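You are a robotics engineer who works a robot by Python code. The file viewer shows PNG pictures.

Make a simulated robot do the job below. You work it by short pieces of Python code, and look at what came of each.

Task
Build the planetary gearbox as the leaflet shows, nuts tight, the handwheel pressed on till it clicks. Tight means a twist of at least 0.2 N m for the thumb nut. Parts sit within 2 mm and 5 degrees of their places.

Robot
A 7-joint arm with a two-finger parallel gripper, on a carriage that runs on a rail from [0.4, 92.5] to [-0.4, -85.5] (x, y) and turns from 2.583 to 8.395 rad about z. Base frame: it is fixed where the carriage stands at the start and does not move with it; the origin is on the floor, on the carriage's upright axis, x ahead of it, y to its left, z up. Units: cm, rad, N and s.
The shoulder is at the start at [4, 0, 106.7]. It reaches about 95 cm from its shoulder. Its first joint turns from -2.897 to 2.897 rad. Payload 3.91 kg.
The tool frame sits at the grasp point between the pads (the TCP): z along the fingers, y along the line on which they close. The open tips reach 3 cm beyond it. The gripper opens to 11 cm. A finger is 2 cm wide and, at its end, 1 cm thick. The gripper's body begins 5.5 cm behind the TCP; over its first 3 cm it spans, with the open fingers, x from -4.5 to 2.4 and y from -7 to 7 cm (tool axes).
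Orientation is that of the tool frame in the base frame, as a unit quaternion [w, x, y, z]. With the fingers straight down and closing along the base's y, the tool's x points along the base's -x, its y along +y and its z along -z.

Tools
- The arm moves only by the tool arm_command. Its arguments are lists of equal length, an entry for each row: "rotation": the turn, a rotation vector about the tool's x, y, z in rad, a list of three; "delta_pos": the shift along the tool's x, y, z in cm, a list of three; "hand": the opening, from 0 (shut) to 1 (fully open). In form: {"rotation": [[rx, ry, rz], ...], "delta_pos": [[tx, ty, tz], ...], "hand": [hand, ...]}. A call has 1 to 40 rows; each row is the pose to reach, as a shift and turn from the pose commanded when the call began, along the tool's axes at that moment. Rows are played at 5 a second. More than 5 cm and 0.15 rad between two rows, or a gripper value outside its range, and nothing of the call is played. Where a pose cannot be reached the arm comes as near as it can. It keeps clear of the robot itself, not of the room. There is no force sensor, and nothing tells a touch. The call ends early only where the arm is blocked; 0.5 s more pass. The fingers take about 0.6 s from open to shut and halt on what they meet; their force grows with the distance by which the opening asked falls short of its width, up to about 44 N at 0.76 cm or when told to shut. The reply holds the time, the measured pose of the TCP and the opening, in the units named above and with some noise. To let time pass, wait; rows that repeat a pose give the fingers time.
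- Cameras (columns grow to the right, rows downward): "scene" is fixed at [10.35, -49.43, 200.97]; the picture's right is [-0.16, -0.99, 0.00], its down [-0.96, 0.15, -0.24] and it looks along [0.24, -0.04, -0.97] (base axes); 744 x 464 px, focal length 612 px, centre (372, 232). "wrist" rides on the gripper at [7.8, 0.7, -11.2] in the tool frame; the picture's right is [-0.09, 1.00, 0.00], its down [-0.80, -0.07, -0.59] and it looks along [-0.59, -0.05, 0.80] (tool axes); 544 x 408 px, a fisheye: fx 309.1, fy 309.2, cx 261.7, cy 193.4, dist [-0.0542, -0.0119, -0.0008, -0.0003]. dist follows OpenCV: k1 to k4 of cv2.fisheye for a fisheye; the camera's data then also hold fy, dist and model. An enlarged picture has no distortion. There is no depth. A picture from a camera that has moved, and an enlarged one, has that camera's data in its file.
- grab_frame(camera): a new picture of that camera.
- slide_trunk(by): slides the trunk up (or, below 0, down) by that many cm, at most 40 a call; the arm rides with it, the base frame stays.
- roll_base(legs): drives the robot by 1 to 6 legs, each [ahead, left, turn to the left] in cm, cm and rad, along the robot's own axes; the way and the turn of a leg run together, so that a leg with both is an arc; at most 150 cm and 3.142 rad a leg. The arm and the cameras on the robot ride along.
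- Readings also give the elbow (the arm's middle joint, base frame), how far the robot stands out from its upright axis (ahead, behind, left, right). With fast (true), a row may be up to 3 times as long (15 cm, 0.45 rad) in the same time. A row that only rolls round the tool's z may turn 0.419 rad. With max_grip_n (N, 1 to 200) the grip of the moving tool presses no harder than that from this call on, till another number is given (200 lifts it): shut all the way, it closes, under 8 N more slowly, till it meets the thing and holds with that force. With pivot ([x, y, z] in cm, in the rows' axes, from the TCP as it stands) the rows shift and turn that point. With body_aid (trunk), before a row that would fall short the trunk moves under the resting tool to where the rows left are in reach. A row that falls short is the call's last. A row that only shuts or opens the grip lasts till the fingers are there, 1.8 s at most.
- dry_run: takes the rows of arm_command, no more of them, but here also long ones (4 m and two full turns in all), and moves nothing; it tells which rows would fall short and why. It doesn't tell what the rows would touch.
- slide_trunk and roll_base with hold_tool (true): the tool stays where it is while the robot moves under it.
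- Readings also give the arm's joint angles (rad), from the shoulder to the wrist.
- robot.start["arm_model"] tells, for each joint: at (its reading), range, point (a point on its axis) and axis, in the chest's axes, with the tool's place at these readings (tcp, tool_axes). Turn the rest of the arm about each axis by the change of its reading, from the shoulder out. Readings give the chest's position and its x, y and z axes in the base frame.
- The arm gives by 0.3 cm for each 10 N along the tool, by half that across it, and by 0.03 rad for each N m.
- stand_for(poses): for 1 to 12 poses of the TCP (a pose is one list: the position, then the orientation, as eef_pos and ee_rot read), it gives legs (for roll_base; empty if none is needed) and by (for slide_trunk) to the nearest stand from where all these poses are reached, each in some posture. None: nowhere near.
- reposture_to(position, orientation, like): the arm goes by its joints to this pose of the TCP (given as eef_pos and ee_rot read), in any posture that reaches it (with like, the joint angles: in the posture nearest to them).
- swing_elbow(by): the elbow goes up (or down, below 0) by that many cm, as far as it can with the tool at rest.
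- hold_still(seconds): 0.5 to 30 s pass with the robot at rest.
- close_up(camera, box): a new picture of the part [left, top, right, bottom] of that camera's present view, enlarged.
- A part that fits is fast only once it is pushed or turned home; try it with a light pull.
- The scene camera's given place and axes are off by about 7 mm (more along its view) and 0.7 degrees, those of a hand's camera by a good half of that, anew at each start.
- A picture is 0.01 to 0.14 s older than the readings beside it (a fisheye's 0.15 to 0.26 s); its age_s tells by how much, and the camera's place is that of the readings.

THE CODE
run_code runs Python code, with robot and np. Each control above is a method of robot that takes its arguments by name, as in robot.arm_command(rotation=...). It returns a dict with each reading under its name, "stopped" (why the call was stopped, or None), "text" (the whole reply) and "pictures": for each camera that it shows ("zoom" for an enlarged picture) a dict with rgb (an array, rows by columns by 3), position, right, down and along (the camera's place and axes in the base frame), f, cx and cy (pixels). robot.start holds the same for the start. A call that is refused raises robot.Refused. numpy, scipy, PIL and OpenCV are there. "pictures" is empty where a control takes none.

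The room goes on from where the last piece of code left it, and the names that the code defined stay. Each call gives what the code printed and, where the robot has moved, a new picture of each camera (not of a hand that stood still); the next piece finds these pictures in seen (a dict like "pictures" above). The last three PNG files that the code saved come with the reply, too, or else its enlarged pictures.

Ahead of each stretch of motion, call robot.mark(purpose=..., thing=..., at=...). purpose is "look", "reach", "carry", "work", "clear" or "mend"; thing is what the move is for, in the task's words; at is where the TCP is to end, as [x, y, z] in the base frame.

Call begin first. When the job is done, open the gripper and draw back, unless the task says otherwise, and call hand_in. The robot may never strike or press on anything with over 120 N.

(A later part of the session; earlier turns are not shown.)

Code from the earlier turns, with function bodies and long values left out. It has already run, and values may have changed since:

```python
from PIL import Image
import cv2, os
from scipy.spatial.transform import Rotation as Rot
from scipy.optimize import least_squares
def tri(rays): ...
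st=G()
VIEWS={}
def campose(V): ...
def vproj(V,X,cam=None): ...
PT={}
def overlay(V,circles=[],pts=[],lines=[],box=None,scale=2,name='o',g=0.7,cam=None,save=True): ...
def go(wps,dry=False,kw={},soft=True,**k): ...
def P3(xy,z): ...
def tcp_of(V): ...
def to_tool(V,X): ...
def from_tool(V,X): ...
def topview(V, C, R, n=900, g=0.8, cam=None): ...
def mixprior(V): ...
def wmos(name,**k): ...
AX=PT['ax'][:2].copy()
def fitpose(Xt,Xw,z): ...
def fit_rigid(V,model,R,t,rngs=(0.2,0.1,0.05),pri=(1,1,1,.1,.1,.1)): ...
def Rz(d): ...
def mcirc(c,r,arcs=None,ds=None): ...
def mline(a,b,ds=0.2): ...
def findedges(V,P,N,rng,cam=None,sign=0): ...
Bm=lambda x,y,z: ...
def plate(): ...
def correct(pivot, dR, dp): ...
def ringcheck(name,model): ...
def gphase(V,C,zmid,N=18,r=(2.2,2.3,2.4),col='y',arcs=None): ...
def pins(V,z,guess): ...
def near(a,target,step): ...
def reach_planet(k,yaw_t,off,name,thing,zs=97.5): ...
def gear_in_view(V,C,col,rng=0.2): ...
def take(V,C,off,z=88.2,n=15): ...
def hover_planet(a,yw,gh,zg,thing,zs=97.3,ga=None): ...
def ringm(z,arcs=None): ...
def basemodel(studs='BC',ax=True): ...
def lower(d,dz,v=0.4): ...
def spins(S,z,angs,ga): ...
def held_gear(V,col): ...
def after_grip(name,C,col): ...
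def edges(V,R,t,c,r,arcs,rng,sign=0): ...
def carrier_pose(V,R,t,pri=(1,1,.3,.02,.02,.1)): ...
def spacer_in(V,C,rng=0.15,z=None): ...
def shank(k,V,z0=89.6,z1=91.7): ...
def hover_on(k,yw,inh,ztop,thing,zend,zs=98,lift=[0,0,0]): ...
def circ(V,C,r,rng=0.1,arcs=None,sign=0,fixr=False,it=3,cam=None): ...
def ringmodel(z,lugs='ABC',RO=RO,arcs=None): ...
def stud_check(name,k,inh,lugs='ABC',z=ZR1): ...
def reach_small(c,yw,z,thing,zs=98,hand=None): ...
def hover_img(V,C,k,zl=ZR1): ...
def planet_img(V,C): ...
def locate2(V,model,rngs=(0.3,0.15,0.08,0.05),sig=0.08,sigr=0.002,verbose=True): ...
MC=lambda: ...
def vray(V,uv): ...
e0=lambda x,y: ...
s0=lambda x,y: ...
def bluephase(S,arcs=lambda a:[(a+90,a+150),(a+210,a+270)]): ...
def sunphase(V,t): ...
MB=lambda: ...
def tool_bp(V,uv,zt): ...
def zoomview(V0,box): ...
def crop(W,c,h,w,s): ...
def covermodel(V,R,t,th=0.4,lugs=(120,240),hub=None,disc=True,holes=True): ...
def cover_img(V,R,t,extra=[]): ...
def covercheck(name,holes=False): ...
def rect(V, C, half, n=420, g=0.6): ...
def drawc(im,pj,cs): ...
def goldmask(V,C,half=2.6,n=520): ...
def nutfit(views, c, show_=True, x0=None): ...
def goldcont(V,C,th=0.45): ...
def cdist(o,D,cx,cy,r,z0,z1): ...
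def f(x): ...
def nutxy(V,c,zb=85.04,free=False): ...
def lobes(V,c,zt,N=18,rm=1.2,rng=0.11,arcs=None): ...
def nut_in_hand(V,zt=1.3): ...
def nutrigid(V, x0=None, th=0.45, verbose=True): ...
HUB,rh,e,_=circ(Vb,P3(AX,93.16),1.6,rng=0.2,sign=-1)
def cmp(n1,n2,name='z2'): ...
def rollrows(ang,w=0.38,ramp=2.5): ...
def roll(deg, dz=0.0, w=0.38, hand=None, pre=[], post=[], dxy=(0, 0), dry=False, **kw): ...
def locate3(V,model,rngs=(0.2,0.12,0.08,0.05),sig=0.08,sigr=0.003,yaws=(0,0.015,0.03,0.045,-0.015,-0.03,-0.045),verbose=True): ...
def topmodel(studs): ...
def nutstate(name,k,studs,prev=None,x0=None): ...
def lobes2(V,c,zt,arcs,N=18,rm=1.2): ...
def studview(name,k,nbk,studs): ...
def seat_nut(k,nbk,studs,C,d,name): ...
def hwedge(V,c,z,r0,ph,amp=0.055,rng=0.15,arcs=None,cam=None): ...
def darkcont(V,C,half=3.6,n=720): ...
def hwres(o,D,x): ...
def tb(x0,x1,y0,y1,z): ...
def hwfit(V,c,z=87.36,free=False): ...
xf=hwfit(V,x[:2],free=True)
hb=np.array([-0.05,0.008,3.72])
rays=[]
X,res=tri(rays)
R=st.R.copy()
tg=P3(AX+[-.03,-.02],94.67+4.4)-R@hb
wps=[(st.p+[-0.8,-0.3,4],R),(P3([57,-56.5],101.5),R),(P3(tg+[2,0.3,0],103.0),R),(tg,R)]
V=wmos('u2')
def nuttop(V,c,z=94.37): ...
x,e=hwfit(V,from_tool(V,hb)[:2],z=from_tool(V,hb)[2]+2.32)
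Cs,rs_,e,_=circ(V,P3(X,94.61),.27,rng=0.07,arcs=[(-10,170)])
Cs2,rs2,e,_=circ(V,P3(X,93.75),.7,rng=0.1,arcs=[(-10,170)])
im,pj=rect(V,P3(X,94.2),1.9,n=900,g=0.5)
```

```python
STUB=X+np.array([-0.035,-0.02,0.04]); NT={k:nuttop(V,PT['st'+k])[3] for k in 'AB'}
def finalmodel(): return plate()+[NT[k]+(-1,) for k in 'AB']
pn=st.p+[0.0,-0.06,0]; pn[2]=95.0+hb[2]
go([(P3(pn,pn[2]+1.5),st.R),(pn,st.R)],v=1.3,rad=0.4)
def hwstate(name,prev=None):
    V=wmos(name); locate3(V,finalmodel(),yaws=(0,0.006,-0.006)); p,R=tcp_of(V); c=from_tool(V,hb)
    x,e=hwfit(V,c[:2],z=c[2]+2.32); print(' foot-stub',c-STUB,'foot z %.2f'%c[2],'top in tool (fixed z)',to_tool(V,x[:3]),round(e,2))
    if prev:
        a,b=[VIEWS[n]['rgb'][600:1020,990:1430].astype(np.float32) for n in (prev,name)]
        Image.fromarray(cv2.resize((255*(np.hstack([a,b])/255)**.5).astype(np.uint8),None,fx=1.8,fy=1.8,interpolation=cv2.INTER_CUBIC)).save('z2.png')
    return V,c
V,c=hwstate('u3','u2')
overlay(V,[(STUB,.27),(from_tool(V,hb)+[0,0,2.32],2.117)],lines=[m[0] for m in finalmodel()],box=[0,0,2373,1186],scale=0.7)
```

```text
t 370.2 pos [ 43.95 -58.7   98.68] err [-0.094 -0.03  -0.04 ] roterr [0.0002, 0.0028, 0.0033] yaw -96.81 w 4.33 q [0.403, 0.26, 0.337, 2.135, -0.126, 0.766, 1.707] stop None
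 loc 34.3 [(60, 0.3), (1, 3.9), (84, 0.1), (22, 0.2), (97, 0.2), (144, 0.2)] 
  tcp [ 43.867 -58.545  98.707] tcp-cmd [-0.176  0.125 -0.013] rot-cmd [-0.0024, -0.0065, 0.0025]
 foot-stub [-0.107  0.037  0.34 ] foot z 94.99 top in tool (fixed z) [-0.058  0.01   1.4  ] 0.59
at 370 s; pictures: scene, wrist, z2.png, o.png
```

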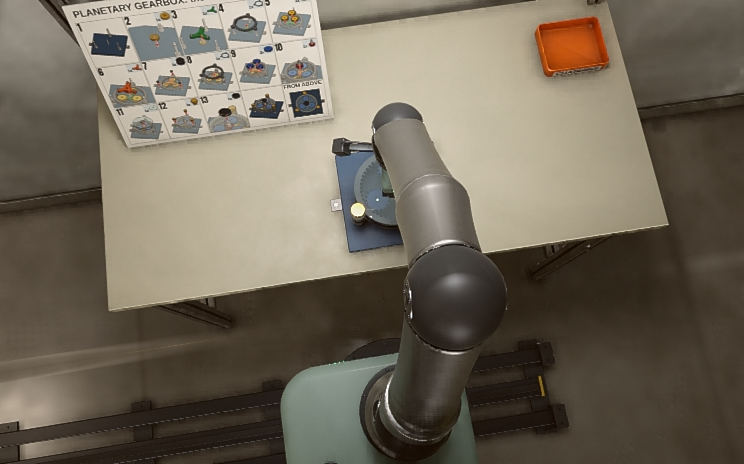

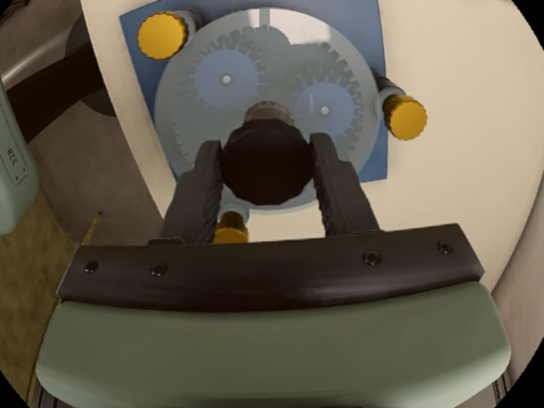

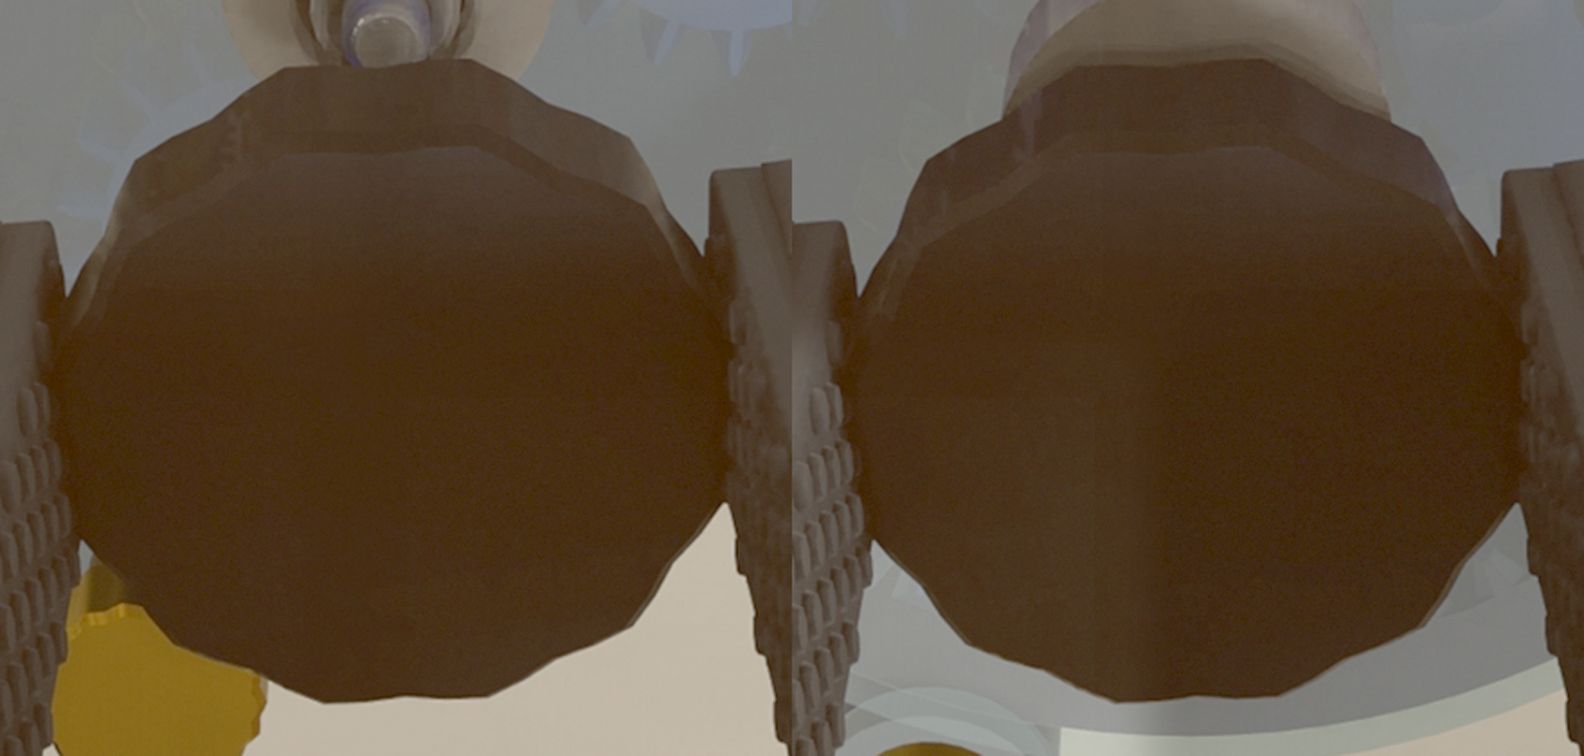

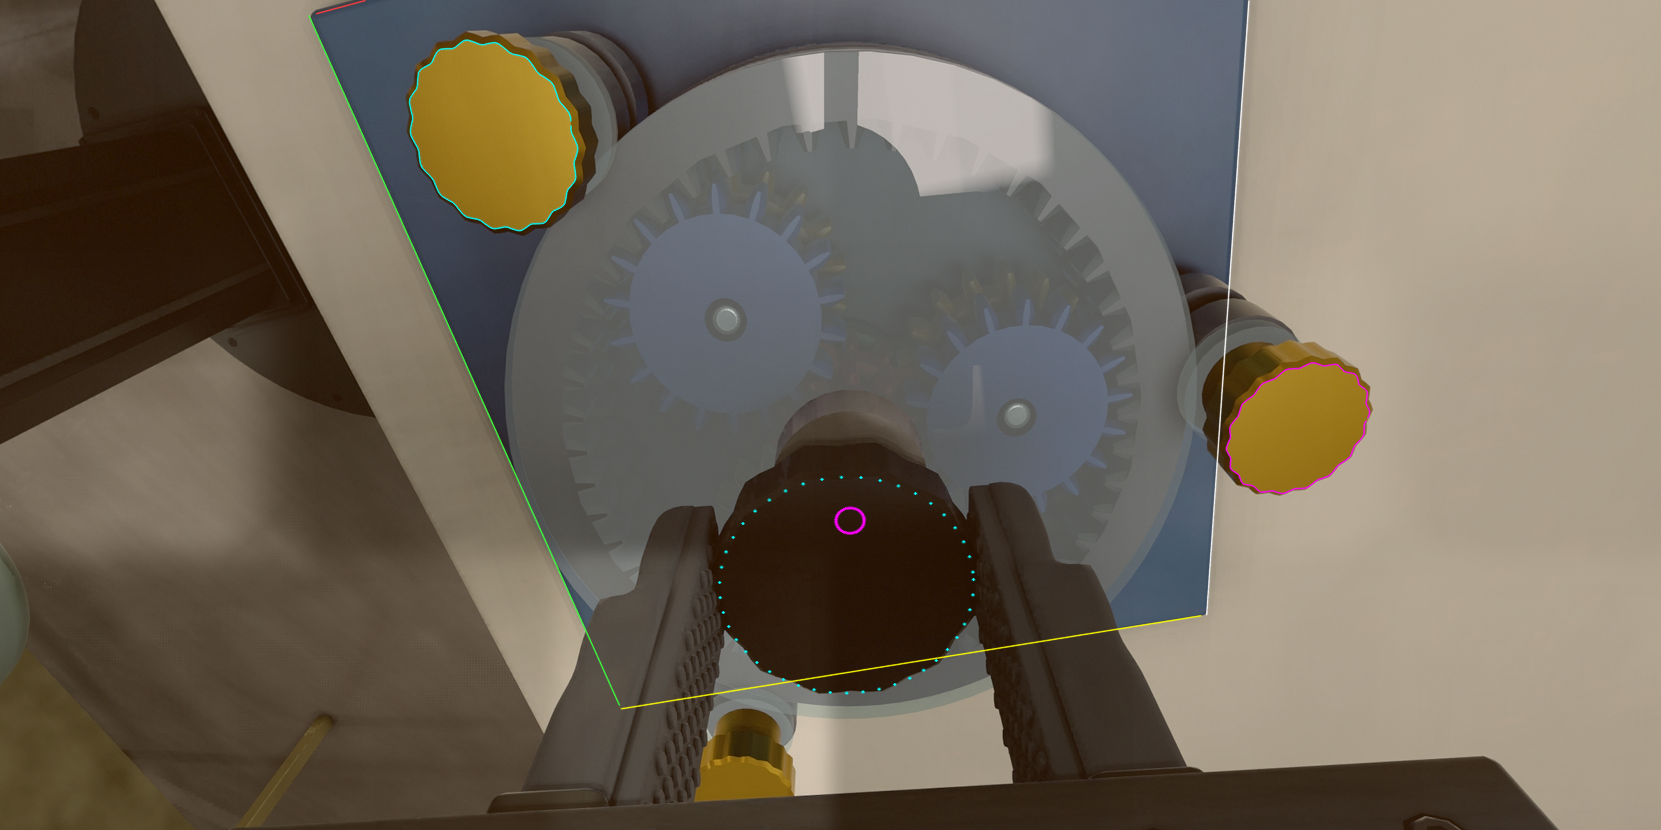

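```python
pn,Rn=correct(st.p+st.R@hb,Rot.from_rotvec([0.002,0.005,0]).as_matrix(),np.array([0.09,-0.035,0]))
go([(pn+[0,0,-0.15],Rn),(pn+[0,0,-1.0],Rn)],v=0.25,rad=0.08)
V,c=hwstate('u4','u3')
```

```text
t 371.7 pos [ 44.19 -58.68  97.91] err [0.038 0.033 0.19 ] roterr [-0.0018, -0.0022, 0.0033] yaw -96.81 w 4.33 q [0.398, 0.283, 0.332, 2.138, -0.134, 0.742, 1.714] stop None
 loc 33.6 [(63, 0.4), (1, 4.0), (86, 0.1), (26, 0.2), (88, 0.2), (144, 0.2)] 
  tcp [ 44.017 -58.551  97.71 ] tcp-cmd [-0.136  0.162 -0.01 ] rot-cmd [-0.0033, -0.0119, 0.0025]
 foot-stub [ 0.044  0.035 -0.657] foot z 93.99 top in tool (fixed z) [-0.054  0.004  1.4  ] 0.53
at 372 s; pictures: scene, wrist, z2.png
```

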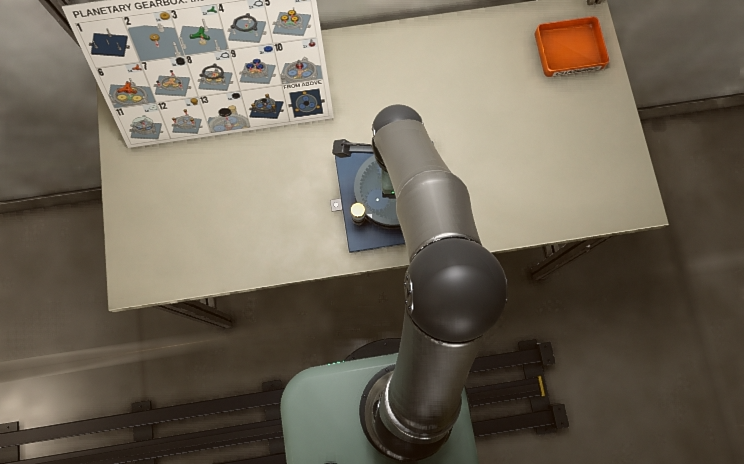

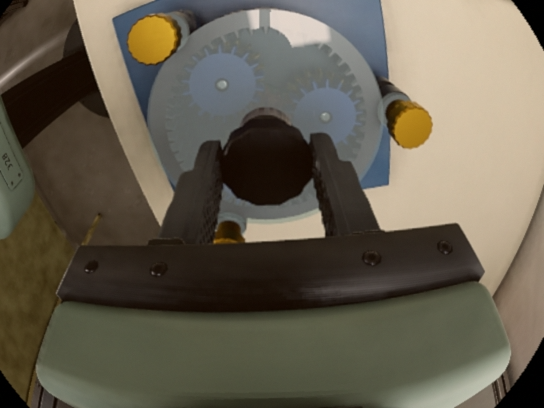

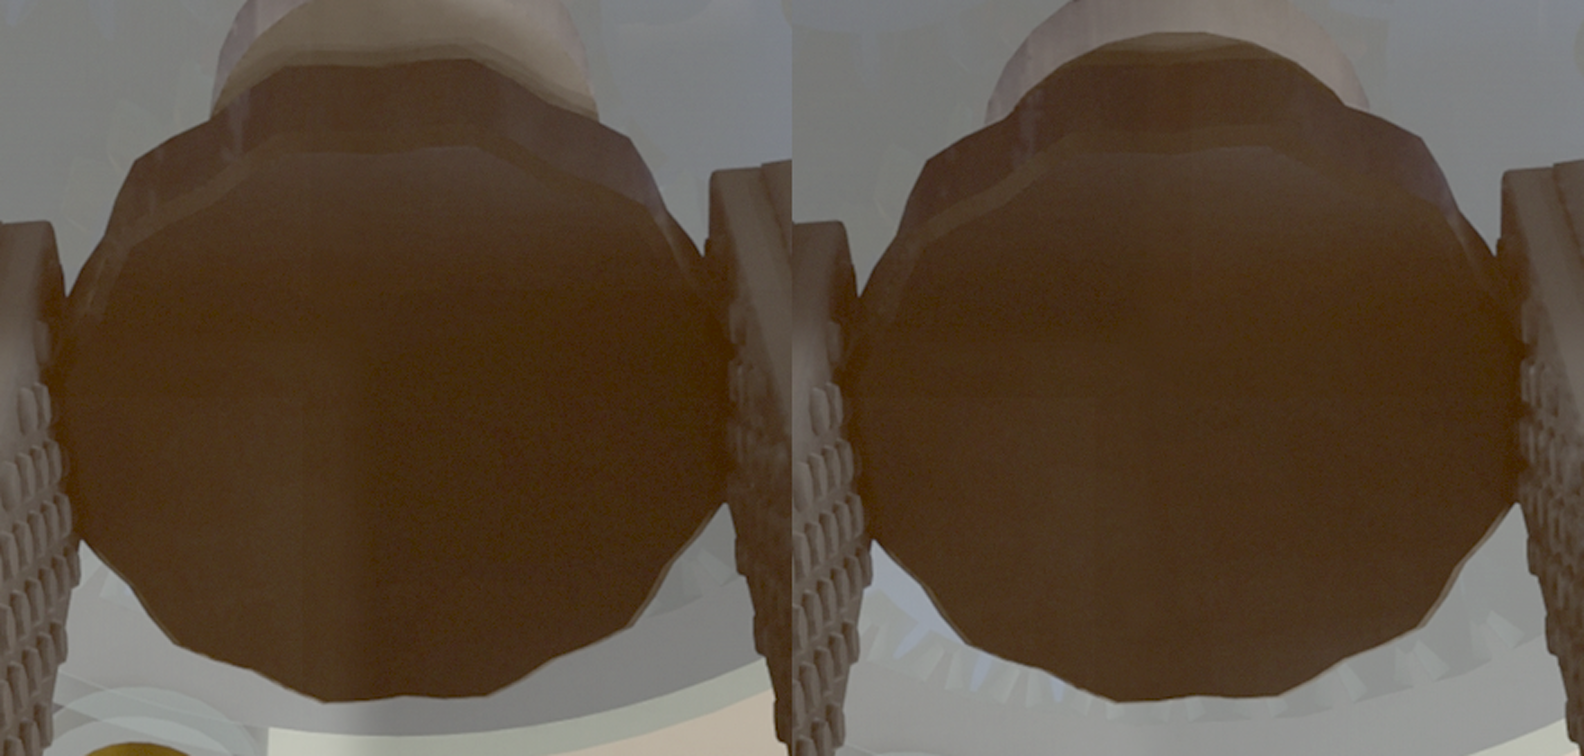

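```python
robot.mark(purpose='work',thing='handwheel',at=P3(AX,97.4).tolist())
go([(st.p+[-0.02,-0.02,-0.6],st.R)],v=0.2)
V,c=hwstate('u5','u4')
```

```text
t 373.0 pos [ 44.19 -58.65  97.58] err [0.058 0.083 0.46 ] roterr [-0.002, -0.005, 0.0005] yaw -96.97 w 4.33 q [0.396, 0.286, 0.33, 2.14, -0.134, 0.737, 1.714] stop None
 loc 32.9 [(62, 0.5), (6, 3.9), (84, 0.1), (26, 0.3), (88, 0.2), (144, 0.2)] 
  tcp [ 44.019 -58.491  97.581] tcp-cmd [-0.113  0.242  0.461] rot-cmd [-0.0021, -0.0138, 0.0031]
 foot-stub [ 0.054  0.099 -0.785] foot z 93.86 top in tool (fixed z) [-0.051  0.005  1.4  ] 0.54
at 373 s; pictures: scene, wrist, z2.png
```

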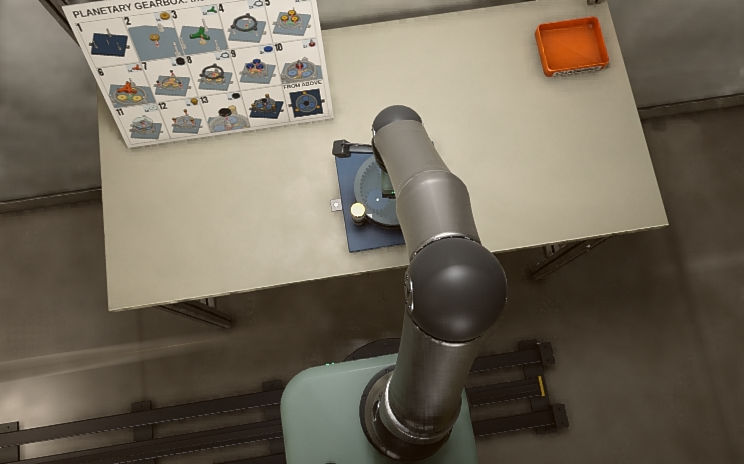

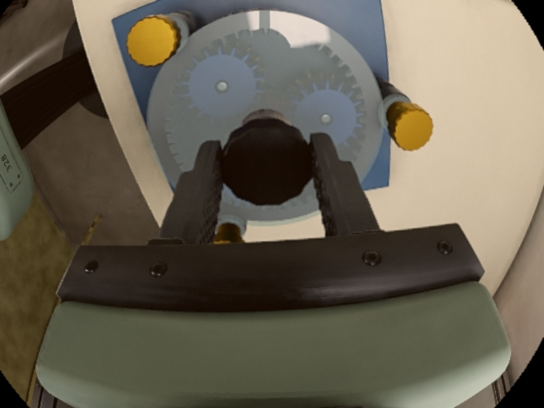

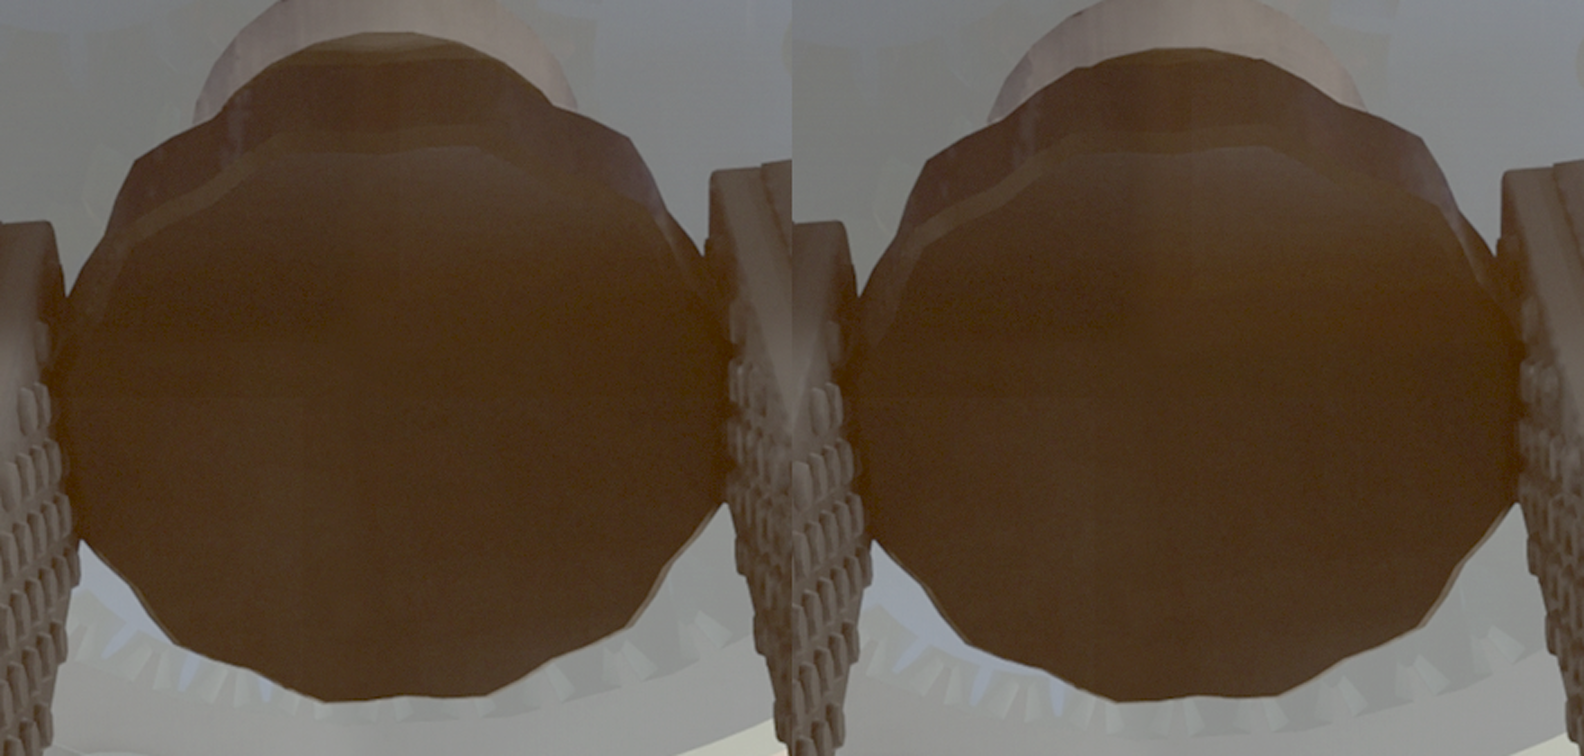

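```python
go([(st.p+[-0.03,-0.08,-0.5],st.R)],v=0.17)
V,c=hwstate('u6','u5')
```

```text
t 374.3 pos [ 44.19 -58.66  97.58] err [0.088 0.153 0.96 ] roterr [0.0008, -0.0052, 0.0005] yaw -96.97 w 4.33 q [0.396, 0.288, 0.33, 2.138, -0.133, 0.735, 1.71] stop None
 loc 14.0 [(3, 2.2), (5, 0.2), (85, 0.1), (5, 0.3), (78, 0.7), (21, 2.8)] 
  tcp [ 44.198 -58.657  97.373] tcp-cmd [0.096 0.156 0.753] rot-cmd [0.0058, 0.0025, 0.0004]
 foot-stub [ 0.172 -0.038 -0.994] foot z 93.65 top in tool (fixed z) [-0.043 -0.016  1.4  ] 0.52
at 374 s; pictures: scene, wrist, z2.png
```

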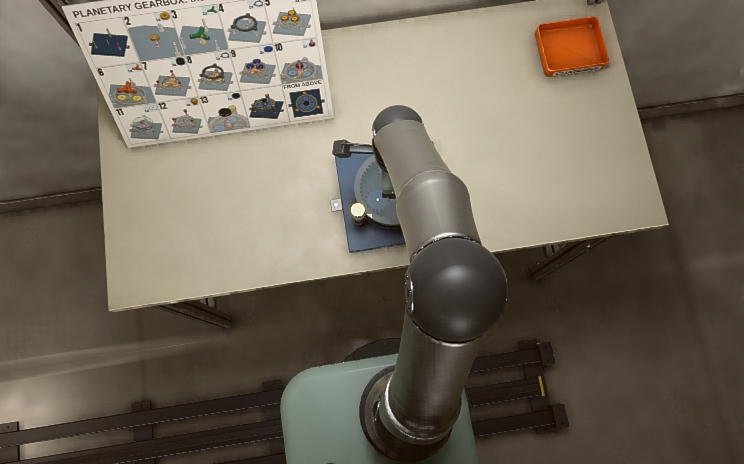

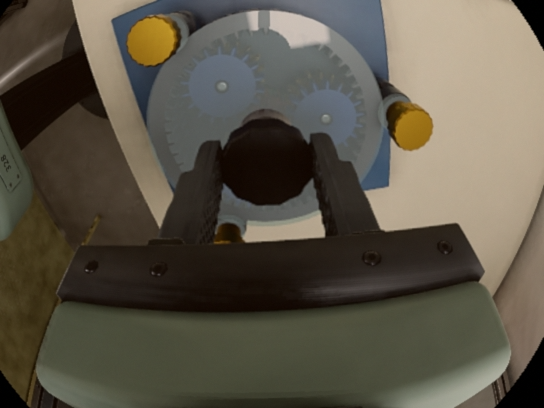

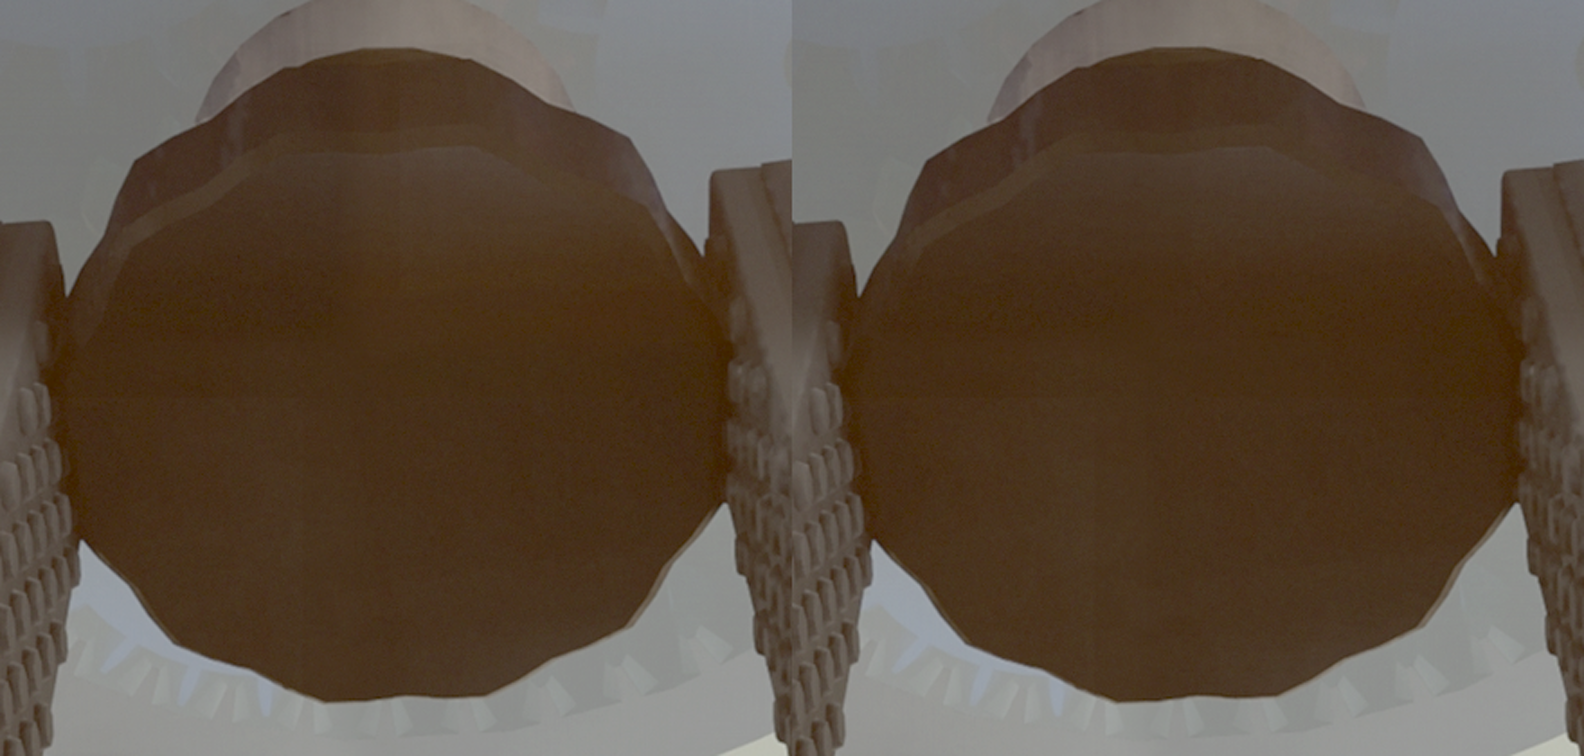

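```python
def hwstate2(name,prev,guesses):
    V=wmos(name); p0,R0=tcp_of(VIEWS[prev]); best=None
    for g in guesses:
        V['p']=p0+np.array([0,0,g]); V['R']=R0.copy(); locate3(V,finalmodel(),yaws=(0,),verbose=False,sig=0.15)
        c=campose(V); sc=0
        for m in finalmodel():
            uv,nn,w,off=findedges(V,m[0],m[1],0.05,c,sign=m[2]); e=((vproj(V,m[0],c)-uv)*nn).sum(1); sc+=(w*np.exp(-e**2)).sum()/len(w)**.5
        if best is None or sc>best[0]: best=(sc,V['cam'])
    V['cam']=best[1]; p,R=tcp_of(V); c=from_tool(V,hb)
    print('score %.1f'%best[0],'tcp',p,'tcp-cmd',p-st.p,'foot z %.2f'%c[2],'foot-stub',c-STUB)
    a,b=[VIEWS[n]['rgb'][500:1020,990:1430].astype(np.float32) for n in (prev,name)]
    Image.fromarray(cv2.resize((255*(np.hstack([a,b])/255)**.5).astype(np.uint8),None,fx=1.6,fy=1.6,interpolation=cv2.INTER_CUBIC)).save('z2.png')
    return V
hwstate2('u6b','u5',[0,-0.15])
go([(st.p+[0.02,0.06,0.96+0.45],st.R)],v=0.35)
V=hwstate2('u7','u5',[0,0.15,0.3,0.45])
```

```text
score 32.8 tcp [ 44.012 -58.504  97.577] tcp-cmd [-0.09   0.309  0.957] foot z 93.86 foot-stub [ 0.051  0.091 -0.789]
t 376.1 pos [ 44.11 -58.7   98.1 ] err [-0.012  0.053  0.07 ] roterr [-0.0033, -0.0035, 0.0005] yaw -96.97 w 4.33 q [0.396, 0.276, 0.328, 2.136, -0.129, 0.749, 1.705] stop None
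score 34.0 tcp [ 44.002 -58.602  98.012] tcp-cmd [-0.12   0.151 -0.019] foot z 94.29 foot-stub [ 0.031 -0.013 -0.355]
at 376 s; pictures: scene, wrist, z2.png
```

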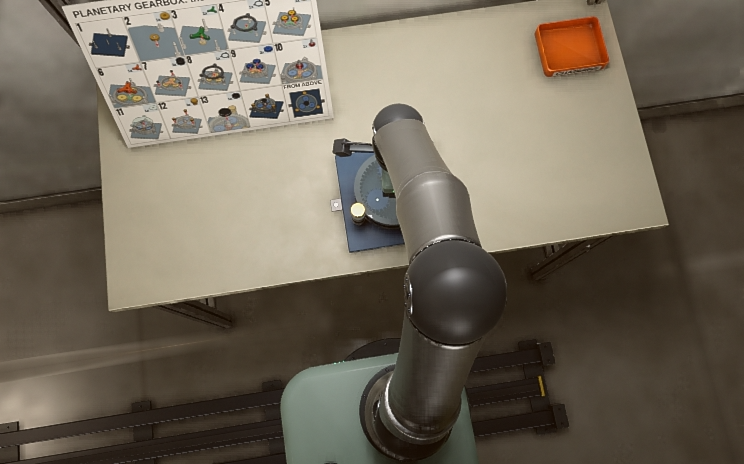

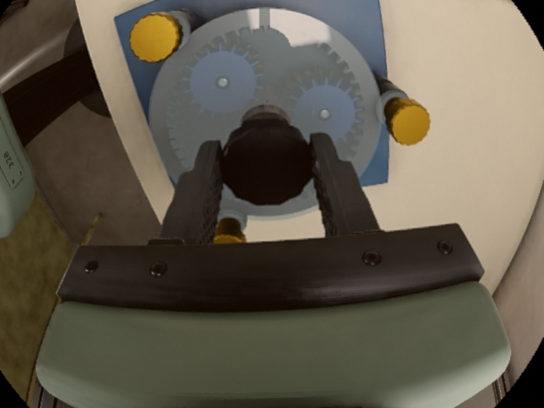

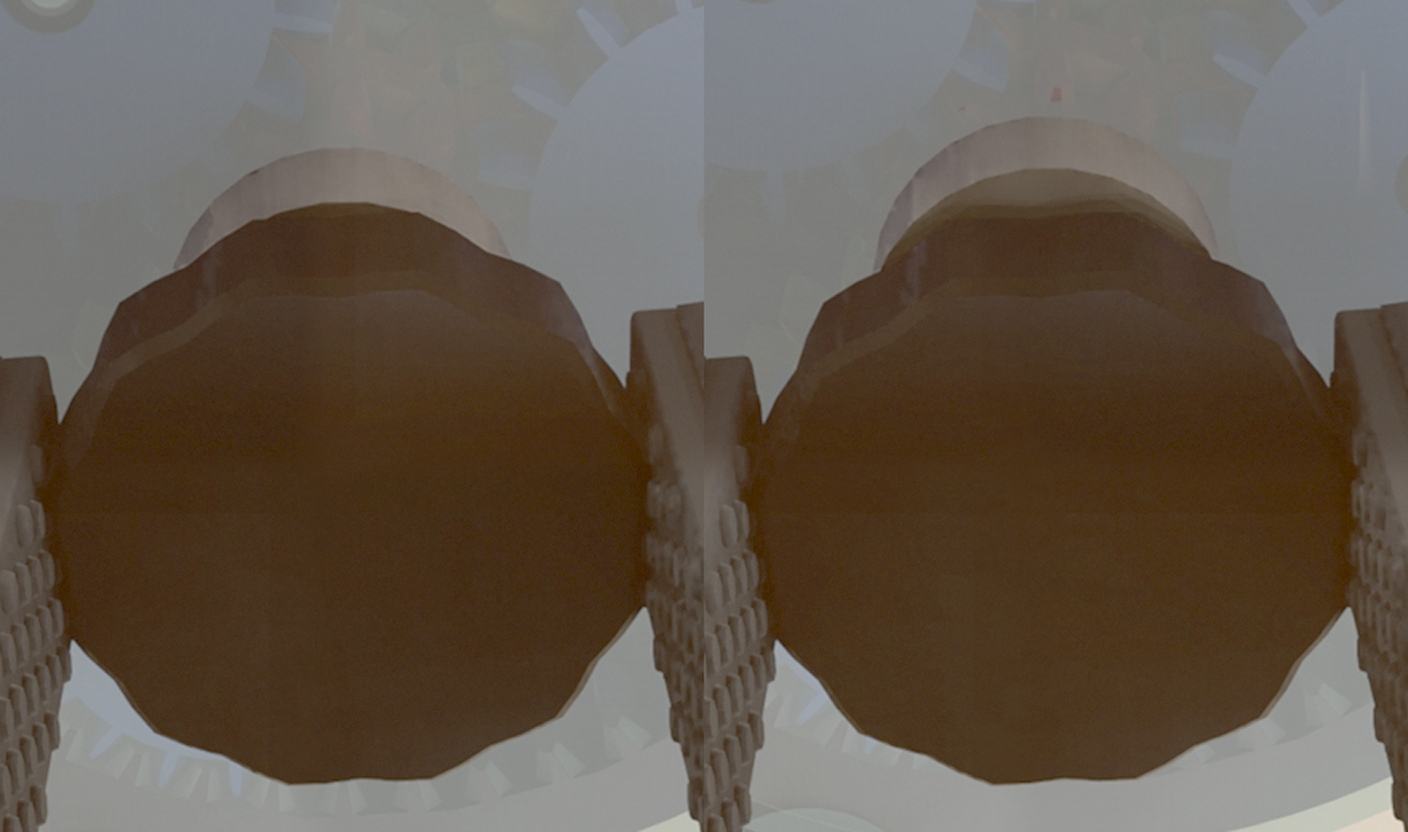

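```python
def enh(im):
    f=im.astype(np.float32); f=cv2.GaussianBlur(f,(0,0),1.2); m=f.reshape(-1,3).mean(0); return np.clip(128+(f-m)*5,0,255).astype(np.uint8)
a=[enh(topview(VIEWS[n],P3(AX+[0,2.2],91.2),2.0,n=560,g=1)) for n in ['u4','u5','u7']]
ims=[]
for n in ['t12','s4','r7']:
    Vv=VIEWS[n]; Ch=circ(Vv,HUB,1.6,rng=0.1,sign=-1)[0]; c=X[:2]+(Ch-HUB)[:2]
    im,pj=rect(Vv,P3(c,93.9),1.3,n=560,g=0.6); ims.append(drawc(im,pj,[(P3(c,94.65),.25),(P3(c,93.75),.4),(P3(c,93.75),.65),(P3(c,93.16),.7)]))
Image.fromarray(np.vstack([np.hstack(a),np.hstack(ims)])).save('z.png')
```

```text
at 376 s; pictures: z.png
```

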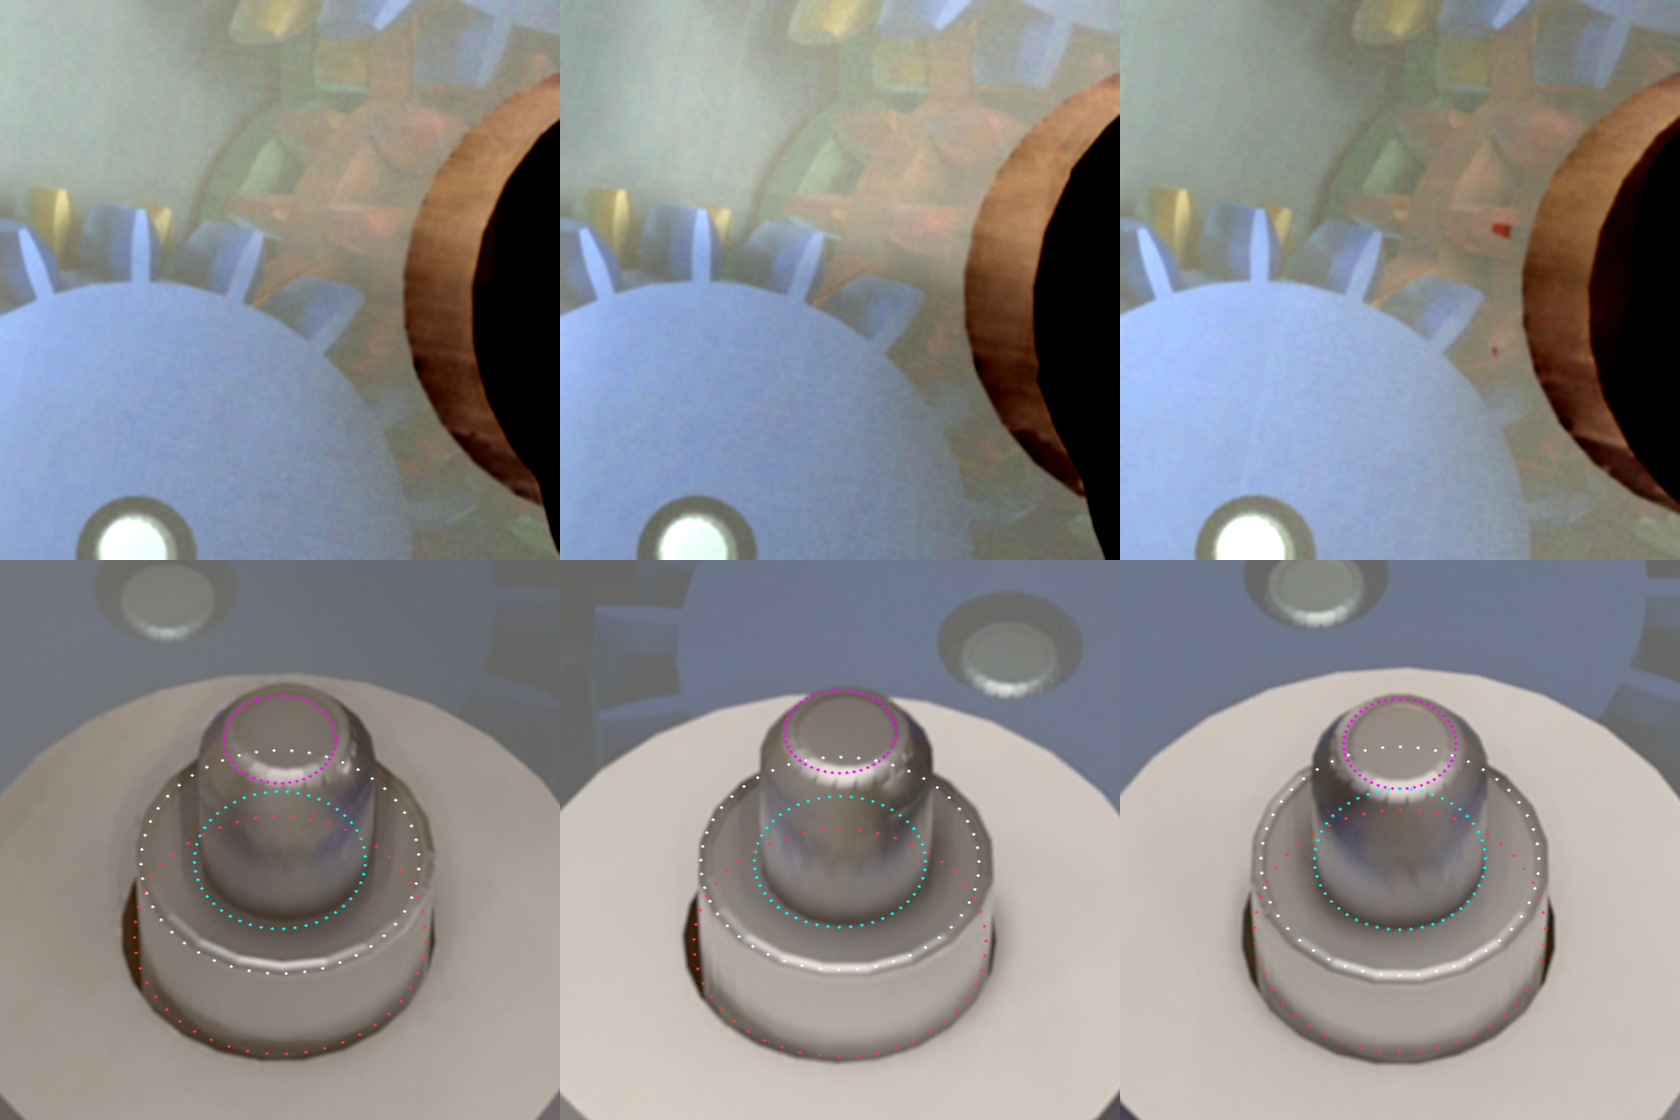

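```python
def enh2(im,k=6):
    f=im.astype(np.float32); f=cv2.GaussianBlur(f,(0,0),0.8); m=np.median(f.reshape(-1,3),0); return np.clip(128+(f-m)*k,0,255).astype(np.uint8)
def avg(names,b): return np.mean([VIEWS[n]['rgb'][b[1]:b[3],b[0]:b[2]].astype(np.float32) for n in names],0)
wmos('u7b'); wmos('u7c')
b=[1090,490,1330,660]
A=[cv2.resize(enh2(avg(n,b)),None,fx=3.6,fy=3.6,interpolation=cv2.INTER_CUBIC) for n in (['u5','u6','u6b'],['u7','u7b','u7c'],['u4'],['u3'])]
Image.fromarray(np.vstack([np.hstack(A[:2]),np.hstack(A[2:])])).save('z.png')
```

```text
at 376 s; pictures: z.png
```

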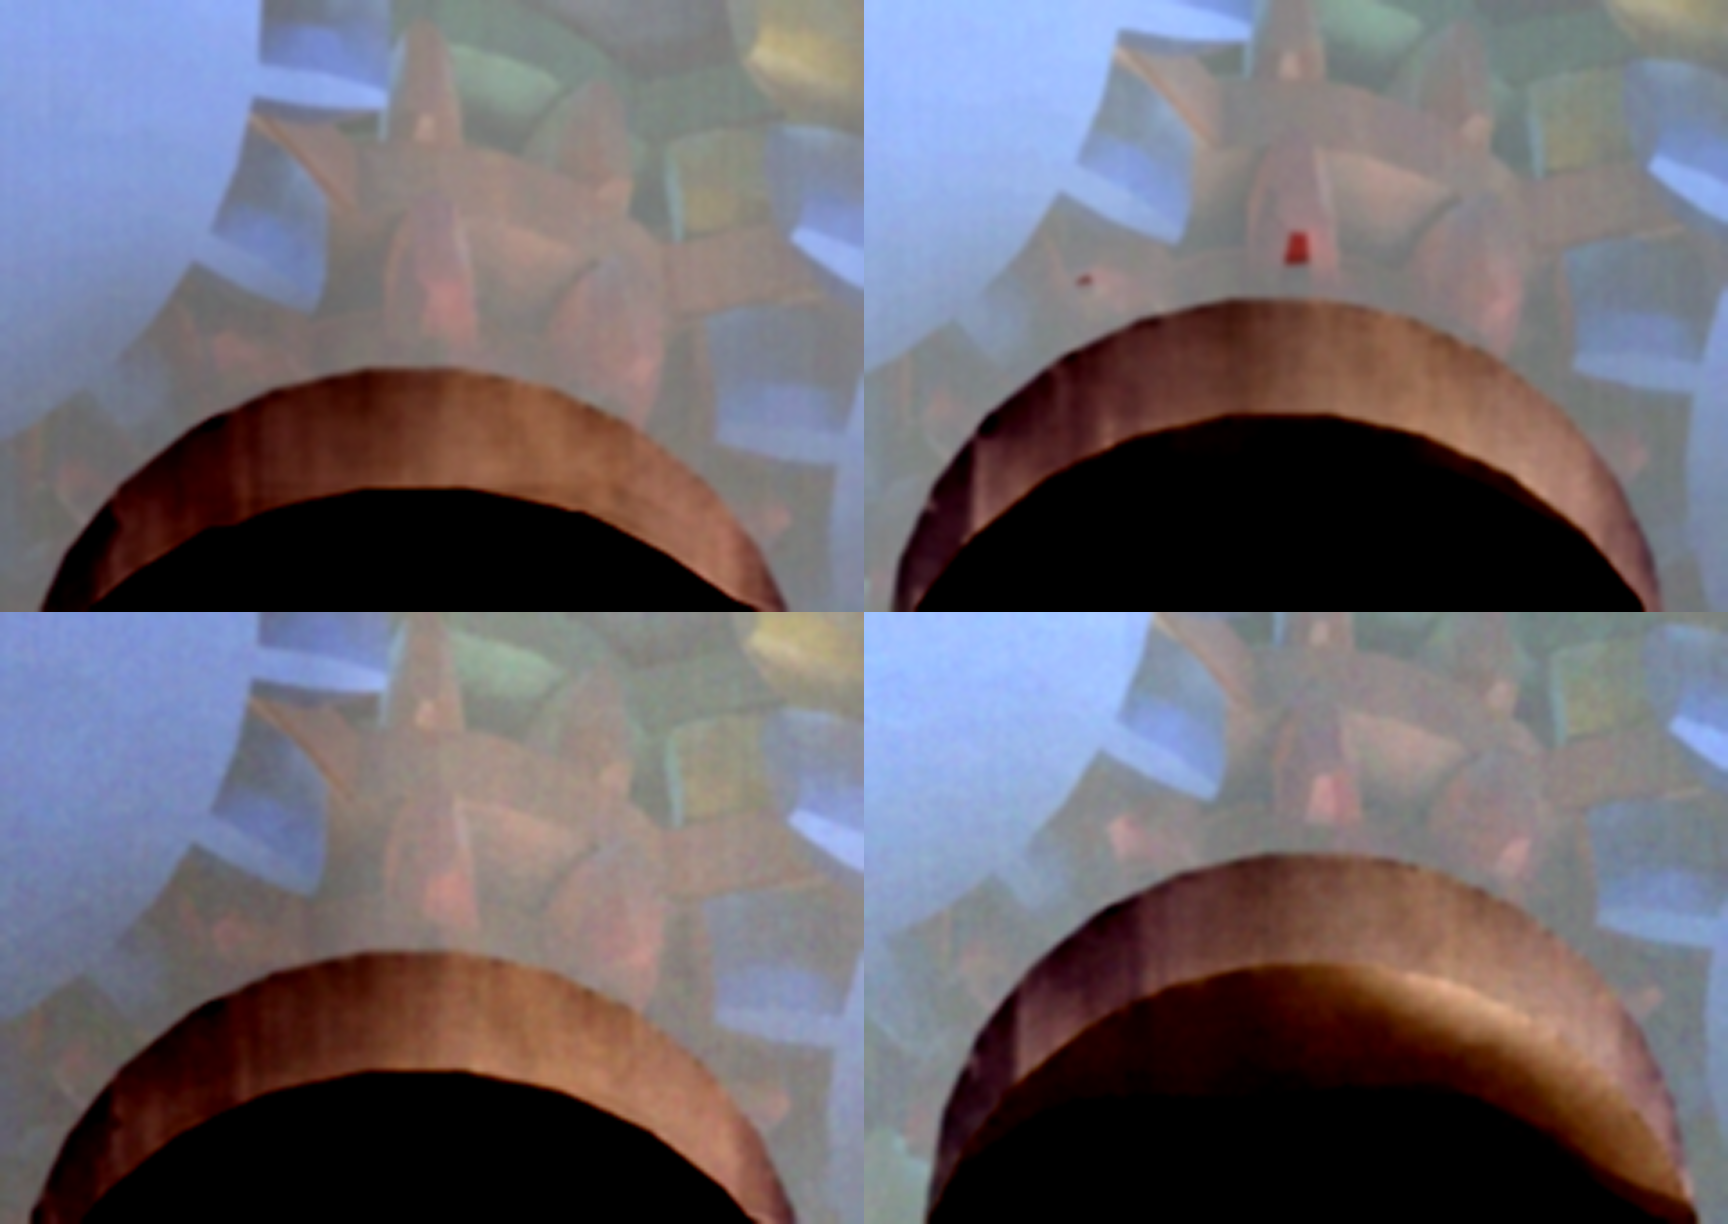

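```python
robot.mark(purpose='mend',thing='handwheel',at=P3(AX,97.55).tolist())
p0=st.p.copy()
go([(p0+[0,0.02,0.45],st.R),(p0+[0.01,0.08,0.75],st.R)],v=0.35,rad=0.1)
V=hwstate2('u8','u7',[0.6,0.75])
b=[1090,440,1330,660]
Image.fromarray(cv2.resize(enh2(avg(['u8'],b)),None,fx=3.6,fy=3.6,interpolation=cv2.INTER_CUBIC)).save('z.png')
```

```text
t 377.5 pos [ 44.04 -58.54  98.65] err [-0.092  0.133 -0.13 ] roterr [-0.0046, -0.002, 0.0033] yaw -96.81 w 4.33 q [0.396, 0.262, 0.328, 2.131, -0.122, 0.768, 1.703] stop None
score 34.5 tcp [ 43.98  -58.524  98.753] tcp-cmd [-0.152  0.149 -0.027] foot z 95.03 foot-stub [0.006 0.056 0.386]
at 378 s; pictures: scene, wrist, z2.png, z.png
```

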